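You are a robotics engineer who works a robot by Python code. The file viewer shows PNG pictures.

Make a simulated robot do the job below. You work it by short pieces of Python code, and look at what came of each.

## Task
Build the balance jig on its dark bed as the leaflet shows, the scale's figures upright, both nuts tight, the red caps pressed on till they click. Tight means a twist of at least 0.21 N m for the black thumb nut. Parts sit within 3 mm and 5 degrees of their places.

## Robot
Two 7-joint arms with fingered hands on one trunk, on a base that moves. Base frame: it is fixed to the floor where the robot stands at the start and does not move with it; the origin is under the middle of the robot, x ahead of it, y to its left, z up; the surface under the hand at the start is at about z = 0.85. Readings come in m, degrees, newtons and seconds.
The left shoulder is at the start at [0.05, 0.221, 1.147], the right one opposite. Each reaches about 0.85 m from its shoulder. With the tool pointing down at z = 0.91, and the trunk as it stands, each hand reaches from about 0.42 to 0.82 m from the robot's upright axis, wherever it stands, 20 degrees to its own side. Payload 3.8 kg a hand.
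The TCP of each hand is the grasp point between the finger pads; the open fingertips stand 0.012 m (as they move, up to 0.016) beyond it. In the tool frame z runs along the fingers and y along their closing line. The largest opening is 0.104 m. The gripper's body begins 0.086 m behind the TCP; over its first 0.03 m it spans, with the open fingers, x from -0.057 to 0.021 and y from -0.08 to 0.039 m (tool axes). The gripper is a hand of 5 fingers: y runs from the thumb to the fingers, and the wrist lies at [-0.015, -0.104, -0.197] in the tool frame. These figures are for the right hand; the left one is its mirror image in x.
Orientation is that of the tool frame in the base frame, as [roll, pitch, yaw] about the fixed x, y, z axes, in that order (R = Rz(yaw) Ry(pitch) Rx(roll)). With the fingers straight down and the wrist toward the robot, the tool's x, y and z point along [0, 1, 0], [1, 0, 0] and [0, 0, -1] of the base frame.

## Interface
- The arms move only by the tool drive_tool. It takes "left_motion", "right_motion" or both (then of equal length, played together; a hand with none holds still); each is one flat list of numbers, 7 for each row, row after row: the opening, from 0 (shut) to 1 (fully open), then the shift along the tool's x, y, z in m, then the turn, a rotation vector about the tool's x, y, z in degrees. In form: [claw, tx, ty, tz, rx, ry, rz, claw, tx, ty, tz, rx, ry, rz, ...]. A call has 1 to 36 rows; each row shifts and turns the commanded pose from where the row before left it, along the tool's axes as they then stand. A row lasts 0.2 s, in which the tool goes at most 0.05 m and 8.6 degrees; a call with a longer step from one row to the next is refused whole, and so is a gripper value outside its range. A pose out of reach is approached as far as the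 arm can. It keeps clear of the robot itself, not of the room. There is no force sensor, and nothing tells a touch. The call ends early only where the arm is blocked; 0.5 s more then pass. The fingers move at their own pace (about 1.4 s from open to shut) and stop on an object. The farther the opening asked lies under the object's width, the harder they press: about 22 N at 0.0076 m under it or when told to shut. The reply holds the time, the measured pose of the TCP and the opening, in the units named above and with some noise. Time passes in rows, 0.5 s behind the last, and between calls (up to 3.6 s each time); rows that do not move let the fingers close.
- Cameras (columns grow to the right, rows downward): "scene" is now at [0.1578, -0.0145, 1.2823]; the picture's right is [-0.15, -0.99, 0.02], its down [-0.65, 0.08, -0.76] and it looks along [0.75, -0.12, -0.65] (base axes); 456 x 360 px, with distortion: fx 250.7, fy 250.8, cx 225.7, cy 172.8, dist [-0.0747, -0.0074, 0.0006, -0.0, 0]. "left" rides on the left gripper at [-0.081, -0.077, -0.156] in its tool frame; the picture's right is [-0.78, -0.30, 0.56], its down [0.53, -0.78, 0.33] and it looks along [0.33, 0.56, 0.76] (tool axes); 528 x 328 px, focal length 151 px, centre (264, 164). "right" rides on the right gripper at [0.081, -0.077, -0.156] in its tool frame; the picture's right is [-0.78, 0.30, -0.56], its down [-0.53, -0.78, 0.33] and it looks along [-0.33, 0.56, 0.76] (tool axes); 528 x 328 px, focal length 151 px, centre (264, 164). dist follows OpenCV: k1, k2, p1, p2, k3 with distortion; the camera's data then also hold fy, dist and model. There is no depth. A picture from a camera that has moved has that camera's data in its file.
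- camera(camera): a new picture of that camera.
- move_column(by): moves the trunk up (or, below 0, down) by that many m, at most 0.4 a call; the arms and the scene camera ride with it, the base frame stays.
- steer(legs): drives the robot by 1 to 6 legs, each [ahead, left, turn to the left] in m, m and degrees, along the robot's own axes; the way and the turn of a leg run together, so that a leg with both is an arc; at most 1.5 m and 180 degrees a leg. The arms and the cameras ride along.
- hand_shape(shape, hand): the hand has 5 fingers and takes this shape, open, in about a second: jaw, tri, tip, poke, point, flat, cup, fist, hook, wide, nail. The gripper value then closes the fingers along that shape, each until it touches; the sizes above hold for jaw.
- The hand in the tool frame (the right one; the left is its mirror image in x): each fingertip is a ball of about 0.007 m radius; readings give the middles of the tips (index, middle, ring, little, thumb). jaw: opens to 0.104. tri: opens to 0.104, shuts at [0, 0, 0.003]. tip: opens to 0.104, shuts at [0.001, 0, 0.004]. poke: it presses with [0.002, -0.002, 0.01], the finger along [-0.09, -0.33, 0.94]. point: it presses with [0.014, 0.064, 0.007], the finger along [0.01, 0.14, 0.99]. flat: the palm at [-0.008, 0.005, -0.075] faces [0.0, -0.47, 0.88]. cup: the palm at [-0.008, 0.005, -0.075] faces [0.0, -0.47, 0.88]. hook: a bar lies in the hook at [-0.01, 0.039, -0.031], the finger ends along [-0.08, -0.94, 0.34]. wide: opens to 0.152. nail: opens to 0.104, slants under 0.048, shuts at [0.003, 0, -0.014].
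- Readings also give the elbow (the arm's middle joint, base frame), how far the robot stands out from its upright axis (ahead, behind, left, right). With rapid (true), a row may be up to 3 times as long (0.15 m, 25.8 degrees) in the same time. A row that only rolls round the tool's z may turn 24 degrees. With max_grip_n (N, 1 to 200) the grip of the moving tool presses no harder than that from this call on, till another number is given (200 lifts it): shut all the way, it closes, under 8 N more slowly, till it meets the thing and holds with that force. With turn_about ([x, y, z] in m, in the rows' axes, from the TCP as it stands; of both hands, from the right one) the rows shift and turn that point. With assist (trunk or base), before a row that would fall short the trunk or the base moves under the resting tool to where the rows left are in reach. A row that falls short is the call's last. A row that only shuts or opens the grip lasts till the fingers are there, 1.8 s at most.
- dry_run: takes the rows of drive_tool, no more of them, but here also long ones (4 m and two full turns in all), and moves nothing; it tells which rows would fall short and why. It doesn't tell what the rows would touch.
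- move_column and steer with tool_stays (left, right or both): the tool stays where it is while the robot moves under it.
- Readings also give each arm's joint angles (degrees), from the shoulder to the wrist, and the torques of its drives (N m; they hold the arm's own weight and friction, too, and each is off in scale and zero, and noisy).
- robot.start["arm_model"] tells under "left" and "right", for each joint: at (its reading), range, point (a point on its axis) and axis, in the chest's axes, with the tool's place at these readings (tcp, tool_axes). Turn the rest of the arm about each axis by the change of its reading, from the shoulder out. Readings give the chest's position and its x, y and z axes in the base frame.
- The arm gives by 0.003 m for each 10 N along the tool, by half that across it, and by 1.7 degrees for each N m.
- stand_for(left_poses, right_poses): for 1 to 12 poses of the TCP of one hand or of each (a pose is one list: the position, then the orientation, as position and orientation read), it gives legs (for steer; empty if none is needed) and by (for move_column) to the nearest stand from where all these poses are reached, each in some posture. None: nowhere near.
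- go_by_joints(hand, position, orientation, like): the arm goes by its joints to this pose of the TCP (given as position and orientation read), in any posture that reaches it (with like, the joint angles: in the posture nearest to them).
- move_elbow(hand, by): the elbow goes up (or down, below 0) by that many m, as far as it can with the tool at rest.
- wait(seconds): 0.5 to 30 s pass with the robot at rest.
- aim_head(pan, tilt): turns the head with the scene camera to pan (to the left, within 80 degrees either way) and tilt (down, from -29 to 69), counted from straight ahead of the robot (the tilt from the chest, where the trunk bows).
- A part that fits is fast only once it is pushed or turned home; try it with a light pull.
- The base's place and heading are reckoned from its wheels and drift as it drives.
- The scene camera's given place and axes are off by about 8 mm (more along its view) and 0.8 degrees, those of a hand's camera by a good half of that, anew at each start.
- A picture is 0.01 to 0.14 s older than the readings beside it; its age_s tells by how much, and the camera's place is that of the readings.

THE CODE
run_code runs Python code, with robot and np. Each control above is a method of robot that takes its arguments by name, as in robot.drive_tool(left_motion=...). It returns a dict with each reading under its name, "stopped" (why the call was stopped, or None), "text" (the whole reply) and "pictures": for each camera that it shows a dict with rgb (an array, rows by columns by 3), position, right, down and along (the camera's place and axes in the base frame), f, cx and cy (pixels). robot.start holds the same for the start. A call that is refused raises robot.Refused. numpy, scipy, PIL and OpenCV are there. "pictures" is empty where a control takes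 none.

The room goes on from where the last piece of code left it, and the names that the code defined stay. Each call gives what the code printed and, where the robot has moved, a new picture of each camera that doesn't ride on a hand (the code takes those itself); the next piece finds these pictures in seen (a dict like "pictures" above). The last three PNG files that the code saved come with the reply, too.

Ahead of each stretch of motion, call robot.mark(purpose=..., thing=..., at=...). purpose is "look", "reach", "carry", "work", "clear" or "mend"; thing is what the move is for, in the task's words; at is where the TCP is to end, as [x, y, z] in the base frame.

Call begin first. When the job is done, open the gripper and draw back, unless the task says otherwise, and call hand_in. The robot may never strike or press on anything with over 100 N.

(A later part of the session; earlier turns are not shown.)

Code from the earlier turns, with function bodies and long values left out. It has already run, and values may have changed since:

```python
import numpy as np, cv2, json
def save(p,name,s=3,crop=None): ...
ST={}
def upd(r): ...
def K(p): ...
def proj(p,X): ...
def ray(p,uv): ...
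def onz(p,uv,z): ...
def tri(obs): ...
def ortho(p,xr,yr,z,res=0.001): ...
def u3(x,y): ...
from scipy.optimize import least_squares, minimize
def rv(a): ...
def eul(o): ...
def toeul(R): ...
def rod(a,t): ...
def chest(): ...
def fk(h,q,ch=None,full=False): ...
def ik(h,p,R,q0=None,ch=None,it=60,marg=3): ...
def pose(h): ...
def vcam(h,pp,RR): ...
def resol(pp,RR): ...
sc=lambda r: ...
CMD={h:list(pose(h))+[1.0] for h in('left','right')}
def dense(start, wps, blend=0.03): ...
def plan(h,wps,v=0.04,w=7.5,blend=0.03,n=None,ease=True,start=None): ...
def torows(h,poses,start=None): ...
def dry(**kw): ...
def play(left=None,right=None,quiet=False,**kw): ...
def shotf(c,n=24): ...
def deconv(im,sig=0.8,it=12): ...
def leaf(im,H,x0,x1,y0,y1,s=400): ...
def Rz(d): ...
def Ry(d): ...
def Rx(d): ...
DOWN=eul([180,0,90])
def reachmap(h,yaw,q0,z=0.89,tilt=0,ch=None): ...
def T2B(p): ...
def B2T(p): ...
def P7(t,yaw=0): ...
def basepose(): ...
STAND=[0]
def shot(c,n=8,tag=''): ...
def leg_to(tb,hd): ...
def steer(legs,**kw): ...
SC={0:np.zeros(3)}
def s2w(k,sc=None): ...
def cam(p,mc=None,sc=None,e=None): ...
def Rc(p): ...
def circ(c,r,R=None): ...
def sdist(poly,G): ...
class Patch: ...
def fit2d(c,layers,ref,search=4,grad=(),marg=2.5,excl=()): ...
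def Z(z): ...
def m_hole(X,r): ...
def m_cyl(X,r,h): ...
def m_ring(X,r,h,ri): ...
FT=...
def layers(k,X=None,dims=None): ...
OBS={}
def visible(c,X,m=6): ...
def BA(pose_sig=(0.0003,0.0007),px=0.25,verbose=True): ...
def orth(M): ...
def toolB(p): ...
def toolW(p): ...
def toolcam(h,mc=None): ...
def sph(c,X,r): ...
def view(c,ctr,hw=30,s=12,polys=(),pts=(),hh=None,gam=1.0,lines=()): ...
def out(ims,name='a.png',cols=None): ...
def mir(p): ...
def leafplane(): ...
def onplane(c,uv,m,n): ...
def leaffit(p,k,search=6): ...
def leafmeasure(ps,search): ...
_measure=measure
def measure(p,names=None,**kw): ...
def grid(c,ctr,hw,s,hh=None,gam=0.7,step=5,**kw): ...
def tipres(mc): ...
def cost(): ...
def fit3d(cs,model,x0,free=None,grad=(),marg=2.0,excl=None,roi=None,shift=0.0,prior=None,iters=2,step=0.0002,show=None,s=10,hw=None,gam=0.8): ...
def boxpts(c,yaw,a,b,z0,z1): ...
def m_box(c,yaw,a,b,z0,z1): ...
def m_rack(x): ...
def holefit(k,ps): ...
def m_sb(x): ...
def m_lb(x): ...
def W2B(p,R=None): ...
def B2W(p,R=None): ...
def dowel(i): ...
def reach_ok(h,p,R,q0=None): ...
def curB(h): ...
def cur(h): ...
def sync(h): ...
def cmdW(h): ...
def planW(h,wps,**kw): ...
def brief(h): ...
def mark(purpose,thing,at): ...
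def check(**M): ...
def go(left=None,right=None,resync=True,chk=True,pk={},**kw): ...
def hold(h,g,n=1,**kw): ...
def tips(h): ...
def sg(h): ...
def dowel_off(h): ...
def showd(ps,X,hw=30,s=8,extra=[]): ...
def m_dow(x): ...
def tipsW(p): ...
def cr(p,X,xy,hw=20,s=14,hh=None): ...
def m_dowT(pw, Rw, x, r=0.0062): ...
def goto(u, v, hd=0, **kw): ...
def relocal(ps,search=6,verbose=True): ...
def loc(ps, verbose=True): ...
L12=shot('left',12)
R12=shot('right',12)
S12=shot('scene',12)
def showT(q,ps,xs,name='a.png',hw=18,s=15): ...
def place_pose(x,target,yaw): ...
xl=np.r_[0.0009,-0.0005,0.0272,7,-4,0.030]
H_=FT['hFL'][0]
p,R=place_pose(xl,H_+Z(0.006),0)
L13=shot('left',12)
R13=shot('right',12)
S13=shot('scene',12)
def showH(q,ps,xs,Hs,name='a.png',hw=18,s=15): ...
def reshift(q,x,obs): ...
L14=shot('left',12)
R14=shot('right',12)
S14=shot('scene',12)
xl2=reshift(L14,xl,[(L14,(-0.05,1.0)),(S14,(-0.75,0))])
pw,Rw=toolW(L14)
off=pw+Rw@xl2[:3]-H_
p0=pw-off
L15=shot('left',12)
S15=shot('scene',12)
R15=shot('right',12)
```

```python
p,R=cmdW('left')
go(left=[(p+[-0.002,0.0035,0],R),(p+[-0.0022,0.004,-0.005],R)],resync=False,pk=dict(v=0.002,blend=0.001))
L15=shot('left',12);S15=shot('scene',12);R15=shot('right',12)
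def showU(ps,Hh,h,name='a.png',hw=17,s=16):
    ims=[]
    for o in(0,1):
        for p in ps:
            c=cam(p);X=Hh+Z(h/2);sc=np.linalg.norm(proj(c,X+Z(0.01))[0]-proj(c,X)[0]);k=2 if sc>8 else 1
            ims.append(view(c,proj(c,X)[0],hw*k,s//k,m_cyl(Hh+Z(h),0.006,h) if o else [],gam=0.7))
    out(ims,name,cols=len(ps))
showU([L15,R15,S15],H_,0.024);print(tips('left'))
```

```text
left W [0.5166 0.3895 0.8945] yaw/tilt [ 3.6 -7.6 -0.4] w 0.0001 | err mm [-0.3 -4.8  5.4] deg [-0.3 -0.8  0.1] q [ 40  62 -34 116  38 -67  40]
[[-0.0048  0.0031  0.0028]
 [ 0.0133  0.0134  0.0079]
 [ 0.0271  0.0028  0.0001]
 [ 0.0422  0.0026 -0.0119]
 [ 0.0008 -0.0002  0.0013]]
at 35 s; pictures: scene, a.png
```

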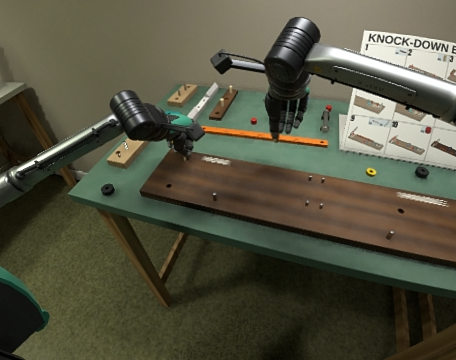

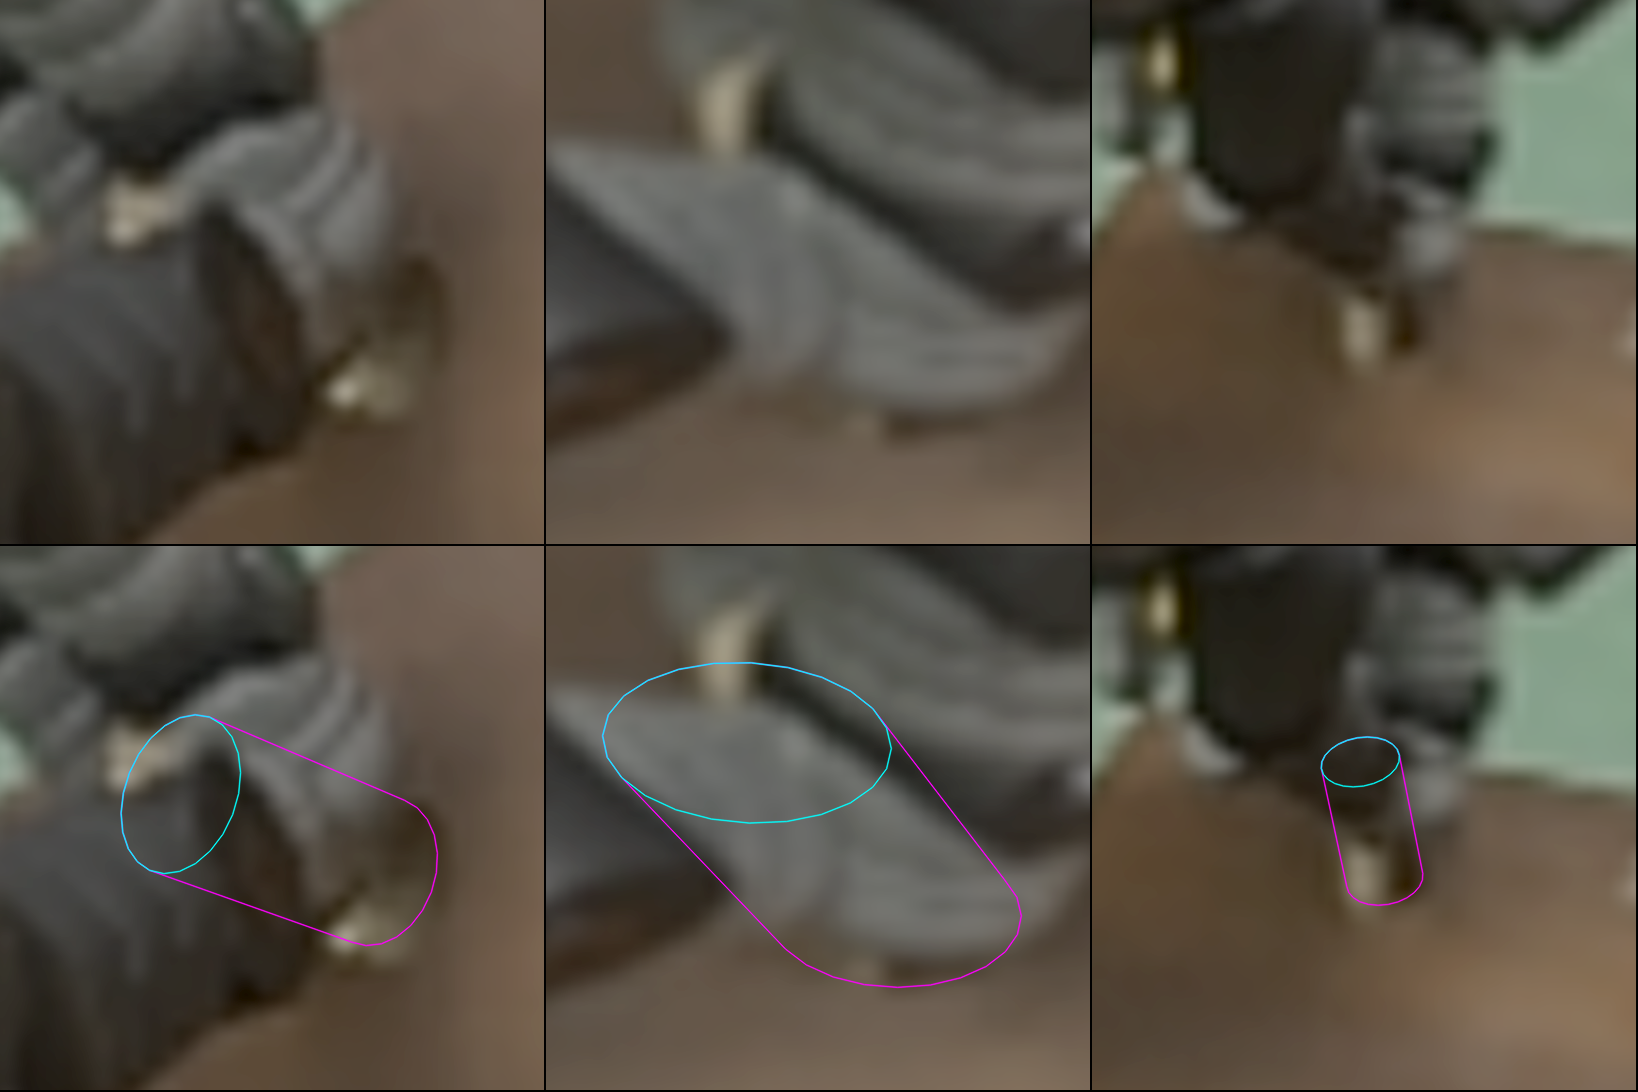

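```python
def force(h,ref):
    q=ST[h+'_joint angles'];pp,RR,pts,axs=fk(h,q,None,True);J=np.cross(axs,pp-pts)
    dt=np.array(ST[h+'_joint torques'])-np.array(ref[h+'_joint torques'])
    A,t=s2w(STAND[0]);return A@np.linalg.lstsq(J,dt,rcond=None)[0],dt
print(force('left',L14['st']))
for i in range(2):
    p,R=cmdW('left')
    go(left=[(p+[0,0.001,-0.004],R)],resync=False,chk=False,pk=dict(v=0.002))
    print(force('left',L14['st'])[0],tips('left')[[0,1,4]].ravel())
L15=shot('left',12);S15=shot('scene',12);R15=shot('right',12)
showU([L15,R15,S15],H_,0.02)
```

```text
(array([ -0.8968,   8.21  , -10.6776]), array([-5.65,  3.36, -3.58, -4.75, -0.59, -2.24, -0.44]))
left W [0.5157 0.3908 0.8936] yaw/tilt [ 3.6 -8.  -0.4] w 0.0001 | err mm [-1.2 -4.5  8.5] deg [-0.3 -1.1  0.1] q [ 39  63 -34 116  38 -66  41]
[ -4.4502  10.1616 -14.1647] [-0.0048  0.0031  0.0028  0.0126  0.0141  0.0061  0.0008 -0.0002  0.0013]
left W [0.5159 0.3884 0.8924] yaw/tilt [ 3.6 -8.1 -0.4] w 0.0001 | err mm [-1.  -7.9 11.4] deg [-0.3 -1.3  0.1] q [ 39  63 -34 116  38 -66  41]
[ -0.5941  10.2705 -19.6903] [-0.0048  0.0031  0.0028  0.0131  0.015   0.0074  0.0012  0.0006  0.    ]
at 37 s; pictures: scene, a.png
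```

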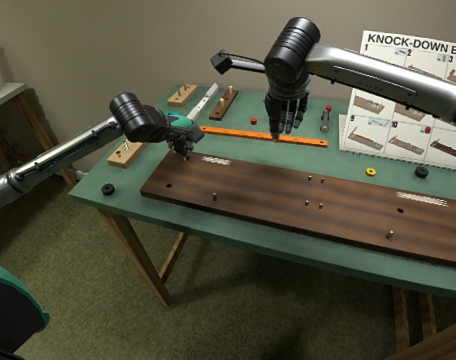

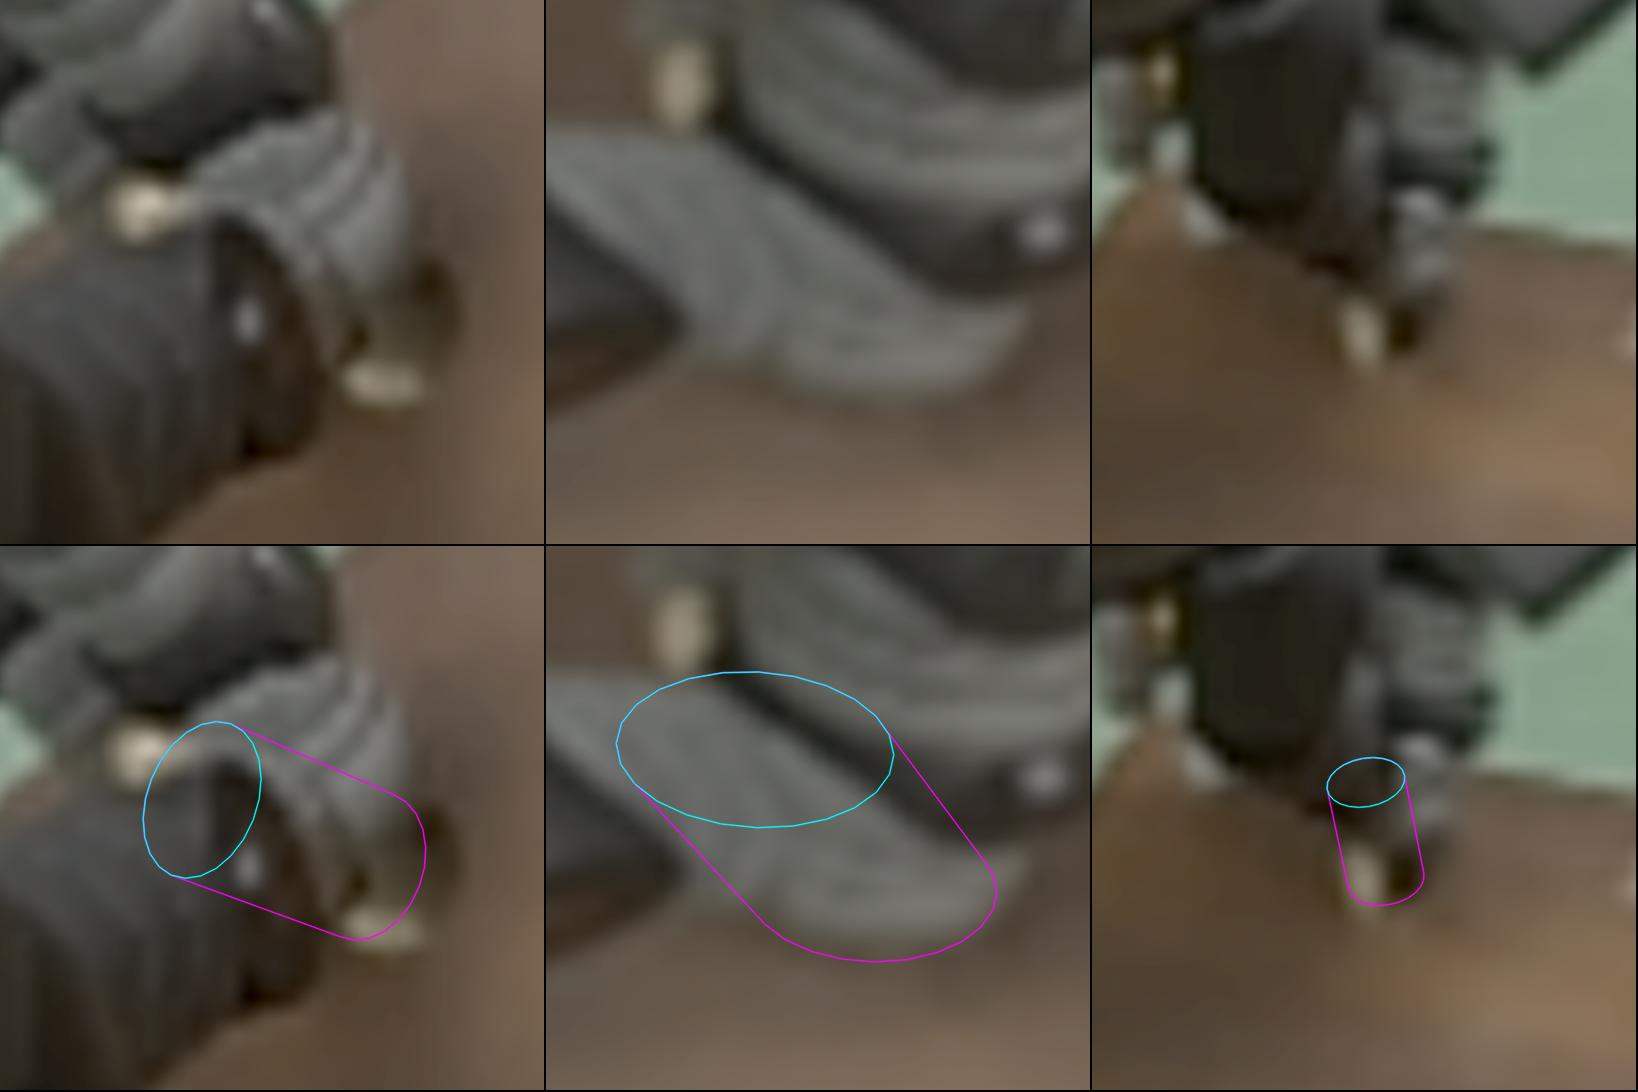

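```python
p,R=cmdW('left');pm,Rm=cur('left')
mark('mend','dowel',pm)
pn=np.array([0.5168,0.3905,0.8945])
go(left=[(pn,R)],resync=False,chk=False,pk=dict(v=0.005))
print(force('left',L14['st'])[0])
hold('left',0.25,2)
L16=shot('left',12);S16=shot('scene',12);R16=shot('right',12)
for q in(L16,R16,S16): measure(q,[k for k in FT if FT[k][1]!='leaf' and k!='hFL'],search=1,qmax=0.42)
showU([L16,R16,S16],H_,0.026)
```

```text
left W [0.5152 0.3908 0.8935] yaw/tilt [ 4.  -7.1 -0.2] w 0.0001 | err mm [-1.6  0.3 -1. ] deg [ 0.1 -0.3  0.4] q [ 40  62 -34 116  38 -68  41]
[ 0.3374  0.9182 -1.5744]
left W [0.5149 0.3902 0.8926] yaw/tilt [ 4.1 -7.  -0.3] w 0.0266 | err mm [-1.9 -0.3 -1.9] deg [ 0.2 -0.1  0.3] q [ 40  62 -34 116  38 -68  40]
49 left  hNL(1.4,0.6|0.46)X red1(0.7,0.5|0.25) barL(0.9,0.4|0.32) sb2(-1.1,-0.0|0.69)X lb1(0.9,0.4|0.34) bm1(0.6,0.4|0.50)X bm2(0.6,0.3|0.27)
51 right  hFR(-1.4,-1.3|0.20) yel1(-5.6,1.9|0.75)X yel2(-1.1,-0.8|0.19) red1(-0.4,-0.5|0.25) barL(-0.2,-0.5|0.19) bm1(-0.1,-0.5|0.23) bm2(-0.2,-0.5|0.25)
50 scene  hNL(0.2,0.2|0.16) hFR(-0.1,0.1|0.21) yel1(0.0,0.9|0.75)X yel2(0.1,0.4|0.27) red1(0.0,0.3|0.23) red2(0.9,1.0|0.54)X red3(0.3,-0.1|0.52)X nut1(0.1,0.2|0.28) nut2(-0.2,0.4|0.35) barL(-0.1,0.3|0.74)X barR(0.0,0.3|0.52)X sb1(-0.0,0.3|0.22) sb2(-0.0,0.3|0.68)X lb2(1.6,1.3|0.55)X lb1(0.1,0.2|0.42) bm1(-0.1,0.5|0.37) bm2(0.1,0.1|0.51)X
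at 40 s; pictures: scene, a.png
```

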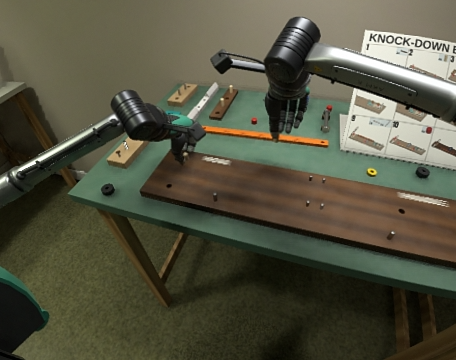

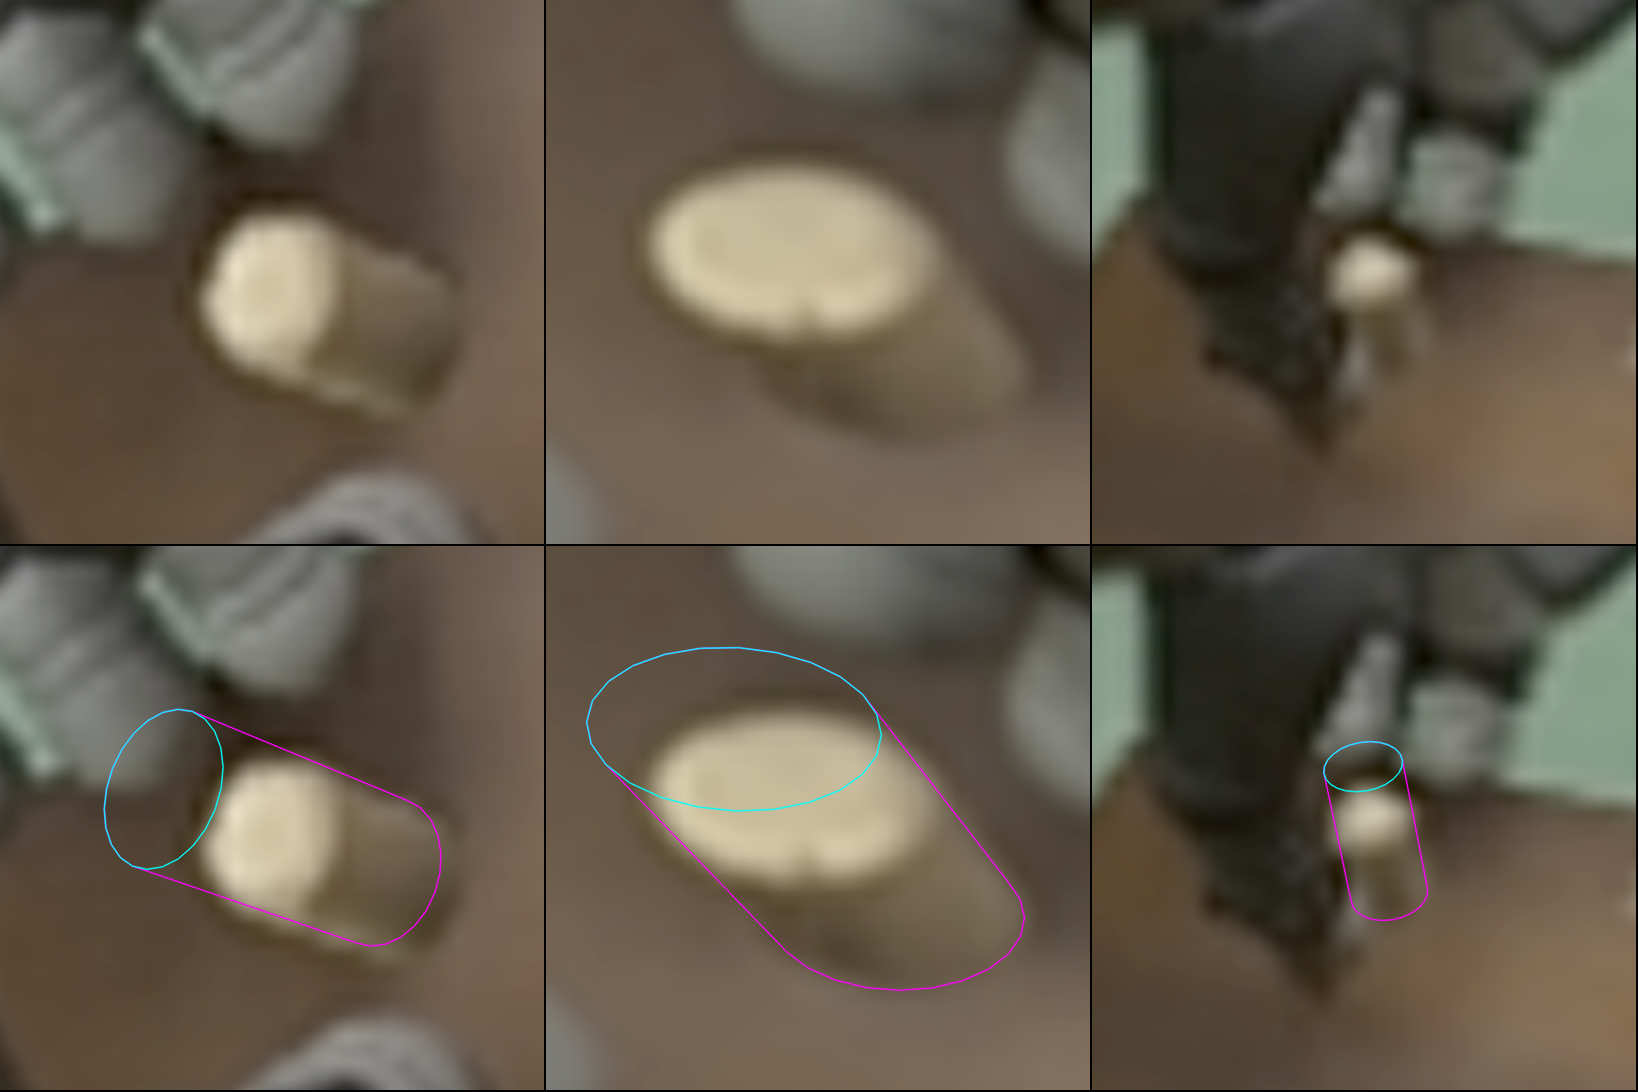

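```python
FT['hFL'][1]='gone'
def newstand(ps,search=2):
    STAND[0]+=1
    for p in ps: p['stand']=STAND[0];p.pop('e',None)
    relocal(ps,search)
L16=shot('left',12);S16=shot('scene',12);R16=shot('right',12)
newstand([L16,R16,S16])
def dowfit(ps,Hh,h=0.017,show='a.png',free=(0,1,2)):
    x,sd=fit3d([cam(p) for p in ps],m_dow,np.r_[Hh+Z(h),0.0063,Hh[2]],free=free,shift=0.12,show=show,s=14,grad=(0,),marg=1.5,iters=3)
    print('top-hole mm',((x[:3]-Hh)*1e3).round(2),(sd*1e3).round(2));return x[:3]
T1=dowfit([L16,R16,S16],FT['hFL'][0])
```

```text
stand 3 [-1.4 -5.5] -0.73 base W [-0.0311  0.1058  0.    ]
  left {'red1': [-0.1, -0.0], 'barL': [-0.2, -0.1], 'lb1': [-0.0, -0.2], 'bm2': [-0.1, 0.0]}
  right {'hFR': [0.3, 0.1], 'yel2': [0.3, 0.2], 'red1': [0.0, 0.2], 'barL': [-0.1, -0.1], 'bm1': [-0.1, -0.1], 'bm2': [-0.1, -0.0]}
  scene {'hNL': [-0.0, 0.0], 'hFR': [0.1, 0.1], 'yel2': [-0.1, -0.2], 'red1': [-0.0, -0.0], 'nut1': [-0.0, 0.1], 'nut2': [0.1, -0.2], 'sb1': [0.0, -0.1], 'lb1': [0.0, 0.1], 'bm1': [0.1, -0.2]}
top-hole mm [-0.86 -0.   16.79] [0.17 0.25 0.35]
at 40 s; pictures: a.png
```

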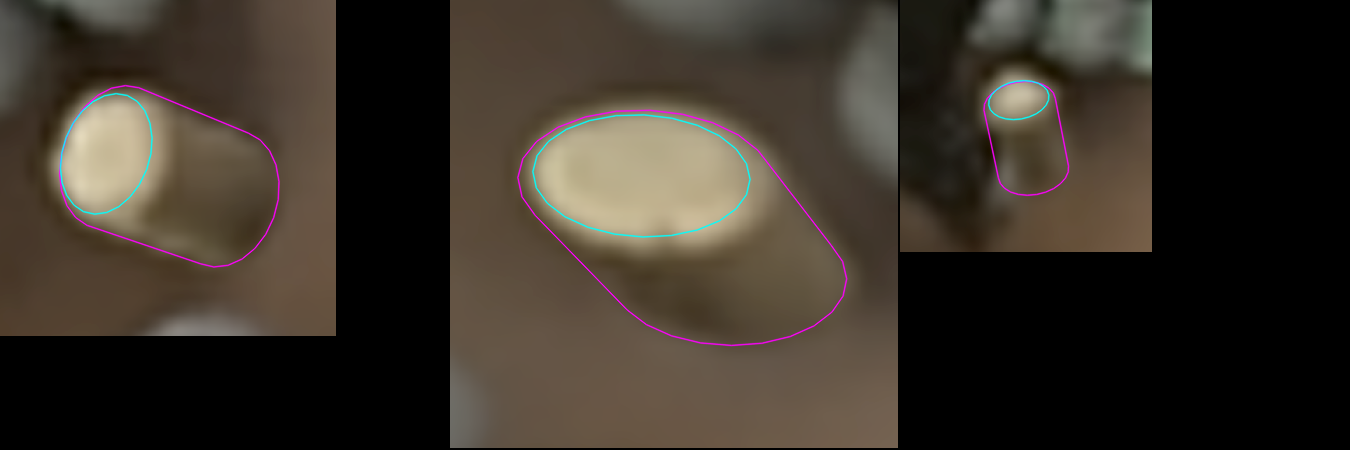

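```python
def presstop(h,top,yaw=0,over=0.008,g=None,finger=0,thing='dowel',lift=0.004,tip=None):
    R=Rz(yaw)@DOWN;t=tips(h)[finger] if tip is None else tip
    pc=np.array(top)+Z(0.0062)-R@t
    pm,Rm=cur(h);mark('work',thing,pc)
    go(**{h:[(np.r_[pm[:2],pc[2]+lift],R,g),(pc+Z(lift),R),(pc+Z(0.001),R)]},pk=dict(v=0.012,blend=0.004))
    ref=dict(ST);p,_=cur(h)
    go(**{h:[(pc-Z(over),R)]},chk=False,pk=dict(v=0.003))
    print('F',force(h,ref)[0].round(1),'contact z mm',round((cur(h)[0][2]-pc[2])*1e3,1),tips(h)[finger])
    return pc,R
print(tips('left'))
pc,R=presstop('left',T1+[0.0005,0,0],tip=np.array([-0.0062,0.0205,0.0038]))
L17=shot('left');R17=shot('right');S17=shot('scene')
showU([L17,R17,S17],FT['hFL'][0],0.017)
```

```text
[[-0.0063  0.02    0.0036]
 [ 0.011   0.0201  0.0044]
 [ 0.0274  0.0209  0.0003]
 [ 0.0417  0.0225 -0.0122]
 [ 0.0004 -0.0214  0.003 ]]
left W [0.4994 0.4005 0.9011] yaw/tilt [ 0.  -0.3 -0.3] w 0.0266 | err mm [0.1 0.7 0.2] deg [ 0.  -0.3 -0.3] q [ 41  64 -31 114  50 -72  37]
left W [0.5001 0.3996 0.9012] yaw/tilt [-0.3 -0.8  0.4] w 0.0261 | err mm [ 0.8 -0.3  9.4] deg [-0.3 -0.8  0.4] q [ 41  64 -31 114  49 -71  37]
F [ -5.4  -0.9 -11.1] contact z mm 1.4 [-0.0053  0.0183  0.0039]
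at 42 s; pictures: scene, a.png
```

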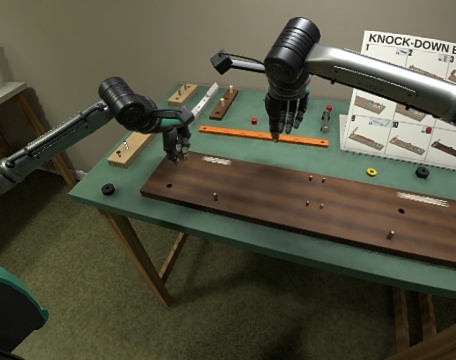

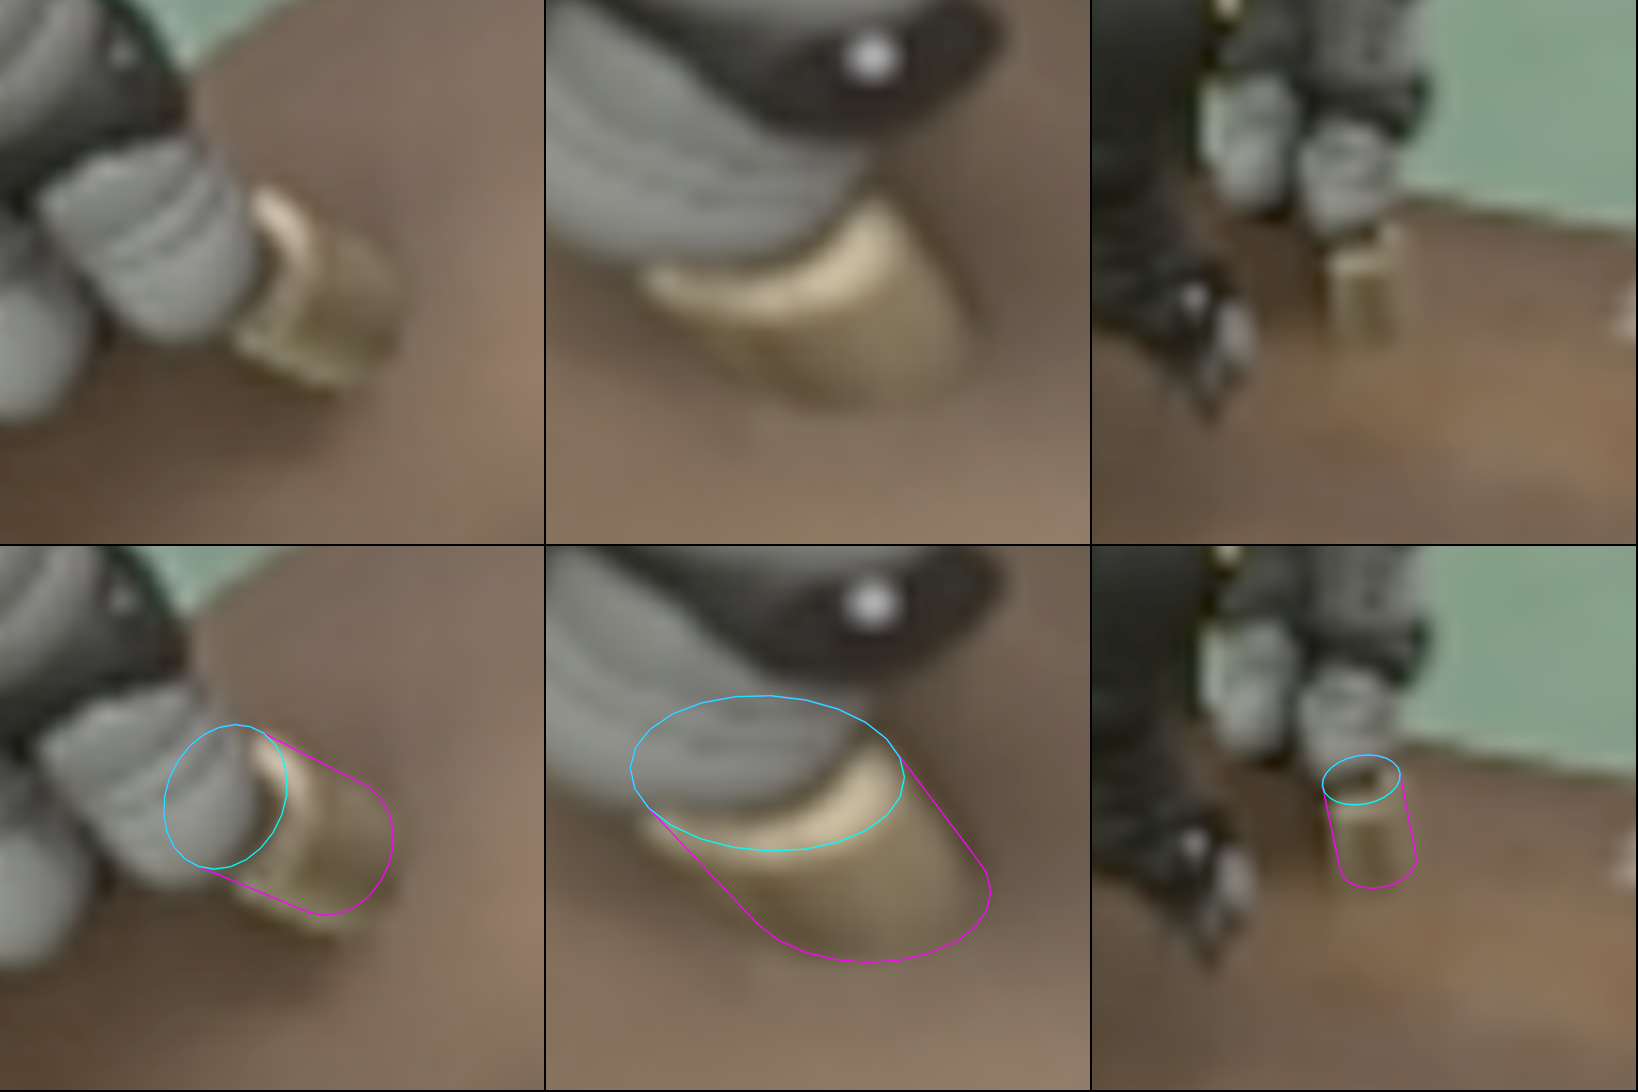

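```python
ref=L16['st']
p,R=cmdW('left')
go(left=[(p+[0.001,0,-0.007],R)],resync=False,chk=False,pk=dict(v=0.004))
print('F',force('left',ref),tips('left')[0])
mark('clear','dowel',(0.53,0.36,1.0))
go(left=[(pc+Z(0.03),R),((0.53,0.36,1.0),R,0.28)],resync=False,pk=dict(blend=0.02))
L17=shot('left');R17=shot('right');S17=shot('scene')
newstand([L17,R17,S17]);print([np.r_[q['e'][:3]*1e3,np.degrees(q['e'][3:])].round(2) for q in(L17,R17,S17)])
T1=dowfit([L17,R17,S17],FT['hFL'][0])
c=cam(L17);out([view(c,proj(c,FT['hNL'][0])[0],14,20,[circ(FT['hNL'][0]-Z(d),0.006) for d in ds],gam=0.5) for ds in((),(0,0.013,0.016))],'b.png')
```

```text
left W [0.5015 0.3987 0.9   ] yaw/tilt [-0.4 -1.6  0.3] w 0.0264 | err mm [ 1.2 -1.1 15.1] deg [-0.4 -1.6  0.3] q [ 40  64 -31 114  48 -70  37]
F (array([ -2.768 ,  -1.6531, -22.87  ]), array([-12.19,  -2.03,  -9.94,  -2.51,   1.77,  -2.1 ,  -0.2 ])) [-0.0064  0.0173  0.0033]
left W [0.5303 0.3601 1.0001] yaw/tilt [-0.2  0.3  0.3] w 0.0287 | err mm [0.3 0.1 0.1] deg [-0.2  0.3  0.3] q [ 61  51 -34 108  51 -90  35]
stand 4 [-0.9 -6.3] -0.79 base W [-0.0306  0.1055  0.    ]
  left {'hNL': [-0.1, -0.2], 'red1': [-0.1, -0.1], 'lb1': [-0.2, 0.1]}
  right {'hFR': [-0.0, 0.1], 'yel1': [0.1, 0.4], 'red1': [0.1, 0.1], 'barL': [-0.0, 0.1], 'bm1': [-0.1, -0.1], 'bm2': [0.0, -0.1]}
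  scene {'hNL': [-0.1, 0.0], 'hFR': [0.1, 0.1], 'yel1': [-0.0, -0.1], 'yel2': [-0.1, -0.2], 'red1': [-0.0, -0.1], 'nut1': [-0.2, 0.1], 'nut2': [0.1, -0.2], 'lb2': [0.1, -0.0], 'lb1': [-0.1, 0.1]}
[array([ 0.34,  0.04,  0.15,  0.01, -0.04, -0.  ]), array([-0.29, -0.21, -0.14, -0.03,  0.29, -0.02]), array([-0.02,  0.16,  0.21, -0.  , -0.03,  0.06])]
top-hole mm [-0.39  0.33 17.02] [0.16 0.29 0.46]
at 45 s; pictures: scene, a.png, b.png
```

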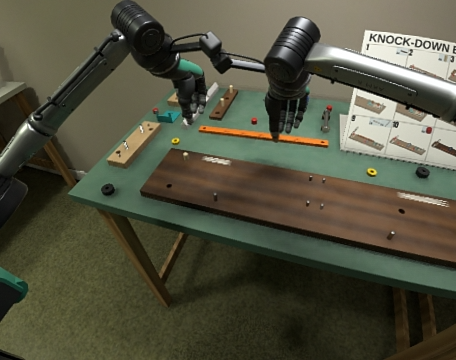

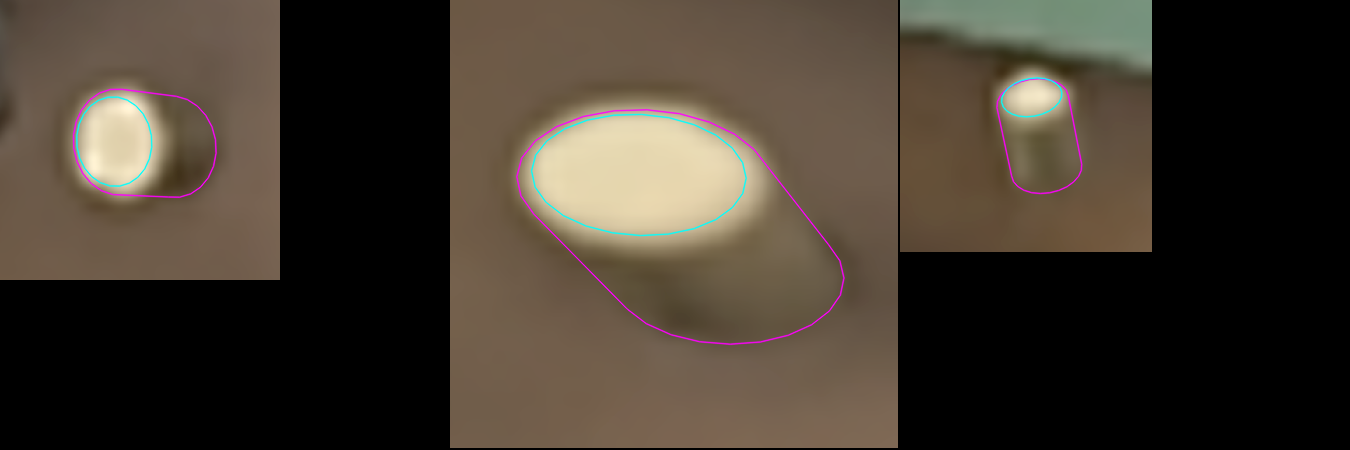

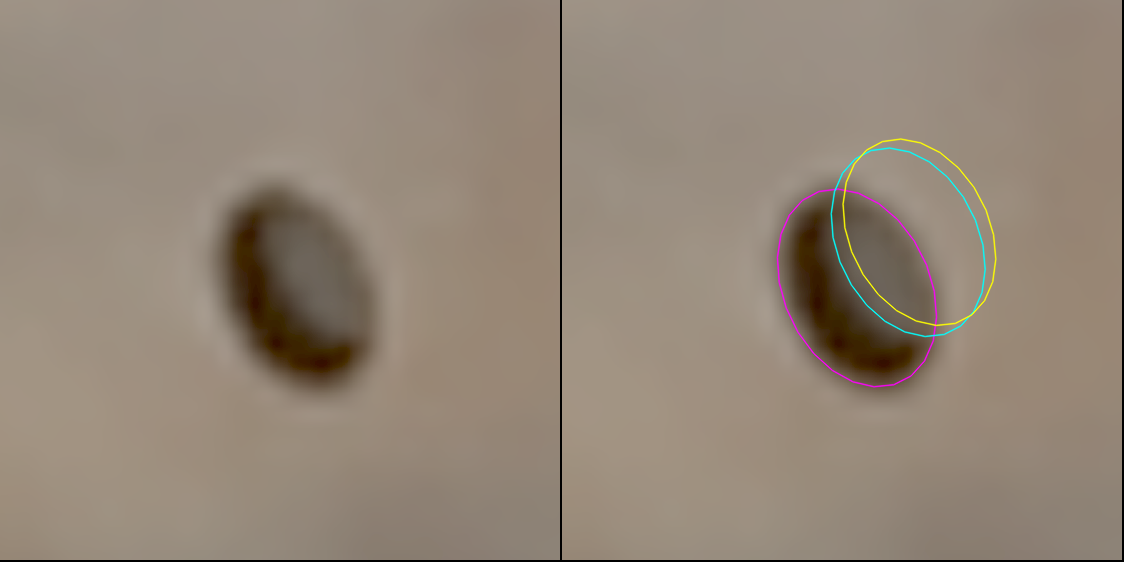

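```python
FT['dFL']=[FT['hFL'][0]+Z(0.017),'dow',(0.0063,0.017)]
def layers(k,X=None,dims=None):
    X0,kind,d=FT[k];X=X0 if X is None else X;d=d if dims is None else dims
    if kind=='dow': return m_dow(np.r_[X,d[0],X[2]-d[1]])
    return {'hole':m_hole,'cyl':m_cyl,'ring':m_ring}[kind](X,*d)
def live(): return [k for k in FT if FT[k][1] in('hole','cyl','ring','dow')]
def measure(p,names=None,**kw): return _measure(p,names or live(),**kw)
def eprior(p,e):
    if p['cam']=='scene': return e/np.repeat((0.0004,0.0008),3)
    pos,R=toolB(p);wr=pos+R@[-0.015*sg(p['cam']),-0.104,-0.197]
    return np.r_[(e[:3]+np.cross(e[3:],wr-p['position']))/0.0005,e[3:]/0.003]
def loc(ps,verbose=True,fix=False):
    k=ps[0]['stand'];ob=[[(FT[n][0],uv) for (i,n),uv in OBS.items() if i==p['id'] and n in FT] for p in ps];s0=SC[k].copy()
    def f(x):
        sc=dict(SC);sc[k]=x[:3];r=[(x[:3]-s0)/(np.array([4e-4,4e-4,5e-4]) if fix else 0.05)]
        for j,(p,o) in enumerate(zip(ps,ob)):
            e=x[3+6*j:9+6*j];r.append(eprior(p,e))
            if o:
                d=((proj(cam(p,None,sc,e),[a for a,_ in o])-np.array([b for _,b in o]))/0.2).ravel();r.append(d)
        return np.concatenate(r)
    x=np.r_[SC[k],np.zeros(6*len(ps))]
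    x=least_squares(f,x,loss='soft_l1',x_scale=0.001).x
    r=least_squares(f,x,loss='cauchy',f_scale=2.5,x_scale=0.001);SC[k]=r.x[:3].copy()
    for j,p in enumerate(ps): p['e']=r.x[3+6*j:9+6*j].copy()
    if verbose:
        print('stand',k,(SC[k][:2]*1e3).round(1),np.degrees(SC[k][2]).round(2),'base W',B2W(basepose()[0]))
        for p in ps:
            rs={n:np.linalg.norm(proj(cam(p),FT[n][0])[0]-uv) for (i,n),uv in OBS.items() if i==p['id'] and n in FT}
            s='' if p['cam']=='scene' else 'tcp off %s'%((toolW(p)[0]-toolW(p,False)[0])*1e3).round(1)
            print(' ',p['cam'],'n',len(rs),'med',np.round(np.median(list(rs.values())),2) if rs else None,'bad',{n:round(float(v),1) for n,v in rs.items() if v>0.6},s,np.degrees(p['e'][3:]).round(2))
def toolW(p,use_e=True):
    A,t=s2w(p['stand']);pos,R=toolB(p)
    if use_e and 'e' in p:
        Q=rv(p['e'][3:]);pos=p['position']+p['e'][:3]+Q@(pos-p['position']);R=Q@R
    return A@pos+t,A@R
HE={h:(np.zeros(3),np.eye(3)) for h in('left','right')}
def cur(h):
    p,R=B2W(*curB(h));return p+HE[h][0],HE[h][1]@R
def cmdW(h):
    p,R=B2W(CMD[h][0],CMD[h][1]);return p+HE[h][0],HE[h][1]@R
def planW(h,wps,**kw):
    o=[]
    for x in wps:
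        x=list(x)+[None]*(3-len(x));p=W2B(np.array(x[0])-HE[h][0]);R=None if x[1] is None else W2B(x[0],HE[h][1].T@x[1])[1];o.append((p,R,x[2]))
    return plan(h,o,**kw)
def look(search=1,skip=(),n=10,moved=False,verbose=True,cams=('left','right','scene')):
    if not moved:
        STAND[0]+=1
    k=STAND[0]
    if k not in SC: SC[k]=SC[max(j for j in SC if j<k)].copy()
    ps=[shot(c,n) for c in cams];names=[k for k in live() if k not in skip]
    for it,sr in enumerate((6,1) if moved else (search+1,1)):
        for p in ps: measure(p,names,search=sr,qmax=0.42,show=False)
        loc(ps,verbose and it==1,fix=not moved)
    for p in ps:
        if p['cam']!='scene':
            a,A=toolW(p);b,B=toolW(p,False);HE[p['cam']]=(a-b,A@B.T)
    return ps
xr=np.r_[-0.0037,0.0004,0.0275,0.5,0,0.030]
H_=FT['hFR'][0];p,R=place_pose(xr,H_+Z(0.012),5)
mark('carry','dowel',p-Z(0.02))
go(right=[(p+Z(0.04),R),(p,R)],pk=dict(blend=0.04))
```

```text
right W [ 0.488  -0.0931  0.9107] yaw/tilt [-0.  -0.4  4.7] w 0.0031 | err mm [-2.  -1.3 -1.9] deg [-0.1  0.1 -0.3] q [  90   64  -88  119 -126   65 -122]
at 47 s; pictures: scene
```

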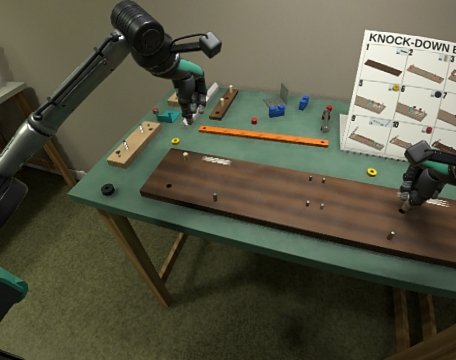

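```python
L_,R_,S_=look()
print(tips('right'))
showH(R_,[R_,S_],[None,xr],[H_],s=16,hw=24)
```

```text
stand 5 [-0.9 -5.9] -0.77 base W [-0.0306  0.1056  0.    ]
  left n 4 med 0.08 bad {} tcp off [0.4 0.  0.4] [-0.01 -0.11 -0.01]
  right n 3 med 0.13 bad {} tcp off [-0.1  0.1  0.5] [-0.09  0.01  0.2 ]
  scene n 8 med 0.12 bad {}  [-0.   -0.02  0.04]
[[ 0.0058  0.0081  0.0041]
 [-0.0123  0.0114  0.0035]
 [-0.0269  0.0039  0.0001]
 [-0.0418  0.0056 -0.0126]
 [-0.0002 -0.0097  0.0028]]
at 47 s; pictures: a.png
```

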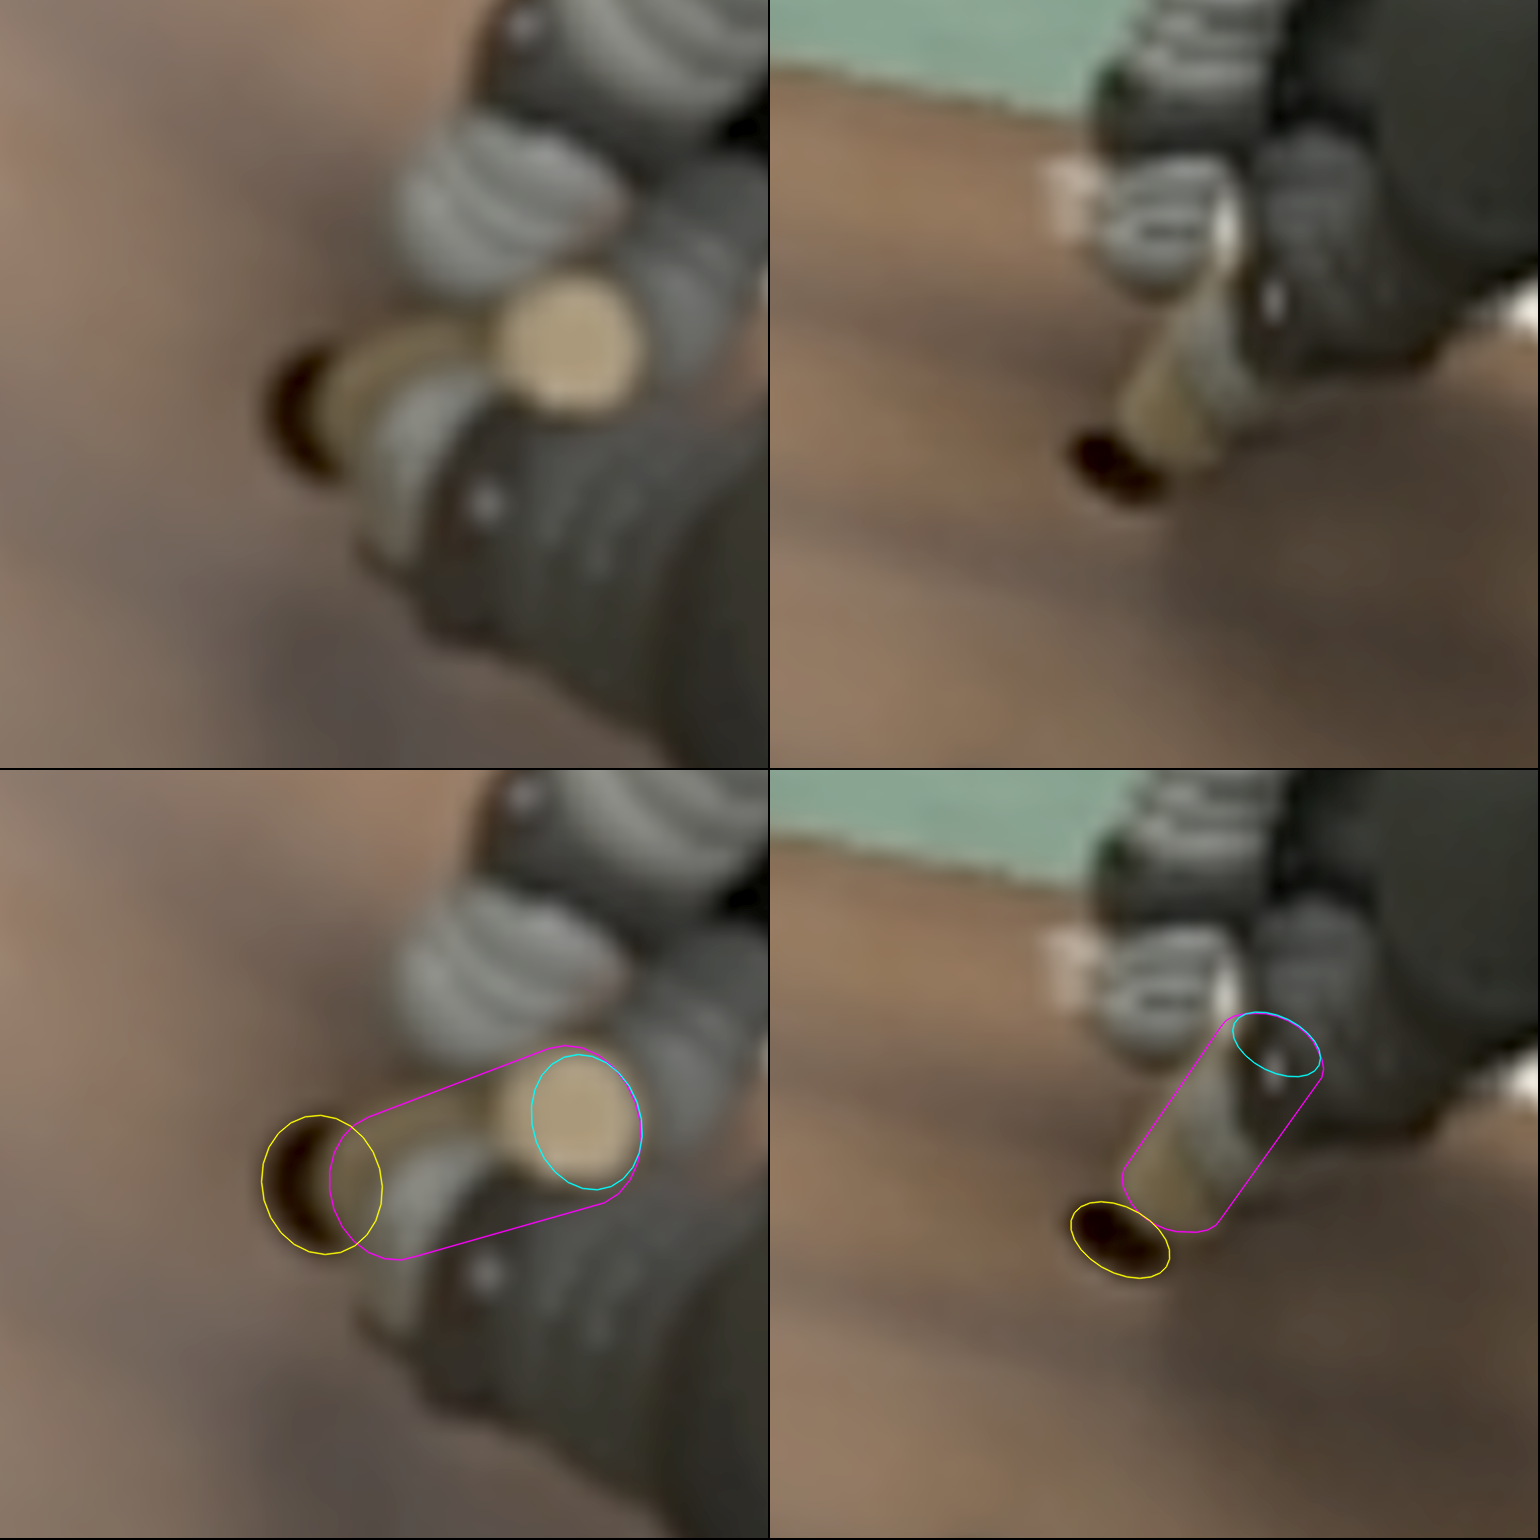

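```python
xr=reshift(R_,xr,[(R_,(-0.6,-0.55)),(S_,(0,0.15))]);print(xr)
def insert_dowel(h,x,Hh,q,depth=0.011):
    pw,Rw=toolW(q);off=pw+Rw@x[:3]-Hh;print('off',(off*1e3).round(1))
    p0=pw-off;mark('work','dowel',p0-Z(depth));ref=dict(ST)
    go(**{h:[(p0+Z(0.003),Rw),(p0-Z(0.005),Rw)]},pk=dict(v=0.003,blend=0.002))
    e=cur(h)[0]-cmdW(h)[0];print('F',force(h,ref)[0].round(1))
    if e[2]<0.002:
        go(**{h:[(p0-Z(depth),Rw)]},resync=False,pk=dict(v=0.003));print('F',force(h,ref)[0].round(1))
    return p0,Rw
p0,Rw=insert_dowel('right',xr,H_,R_)
R_=shot('right');S_=shot('scene');showU([R_,S_],H_,0.019)
```

```text
moved [ 0.5  0.2 -0.9] [array([0.3, 0.3]), array([-0.3, -0.1])]
[-0.0036  0.0009  0.0284  0.5     0.      0.03  ]
off [-1.5 -0.8  9.8]
right W [ 0.4895 -0.0919  0.8984] yaw/tilt [-0.2 -0.3  5. ] w 0.0031 | err mm [-0.1 -0.1  2. ] deg [-0.1  0.1  0. ] q [  89   64  -88  119 -128   64 -121]
F [-0.4 -0.2 -0.2]
right W [ 0.4906 -0.0905  0.8922] yaw/tilt [-0.1 -0.4  5.1] w 0.0031 | err mm [1.1 1.3 1.7] deg [-0.   0.   0.1] q [  88   64  -89  118 -129   63 -121]
F [-2.7 -1.3  1.3]
at 49 s; pictures: scene, a.png
```

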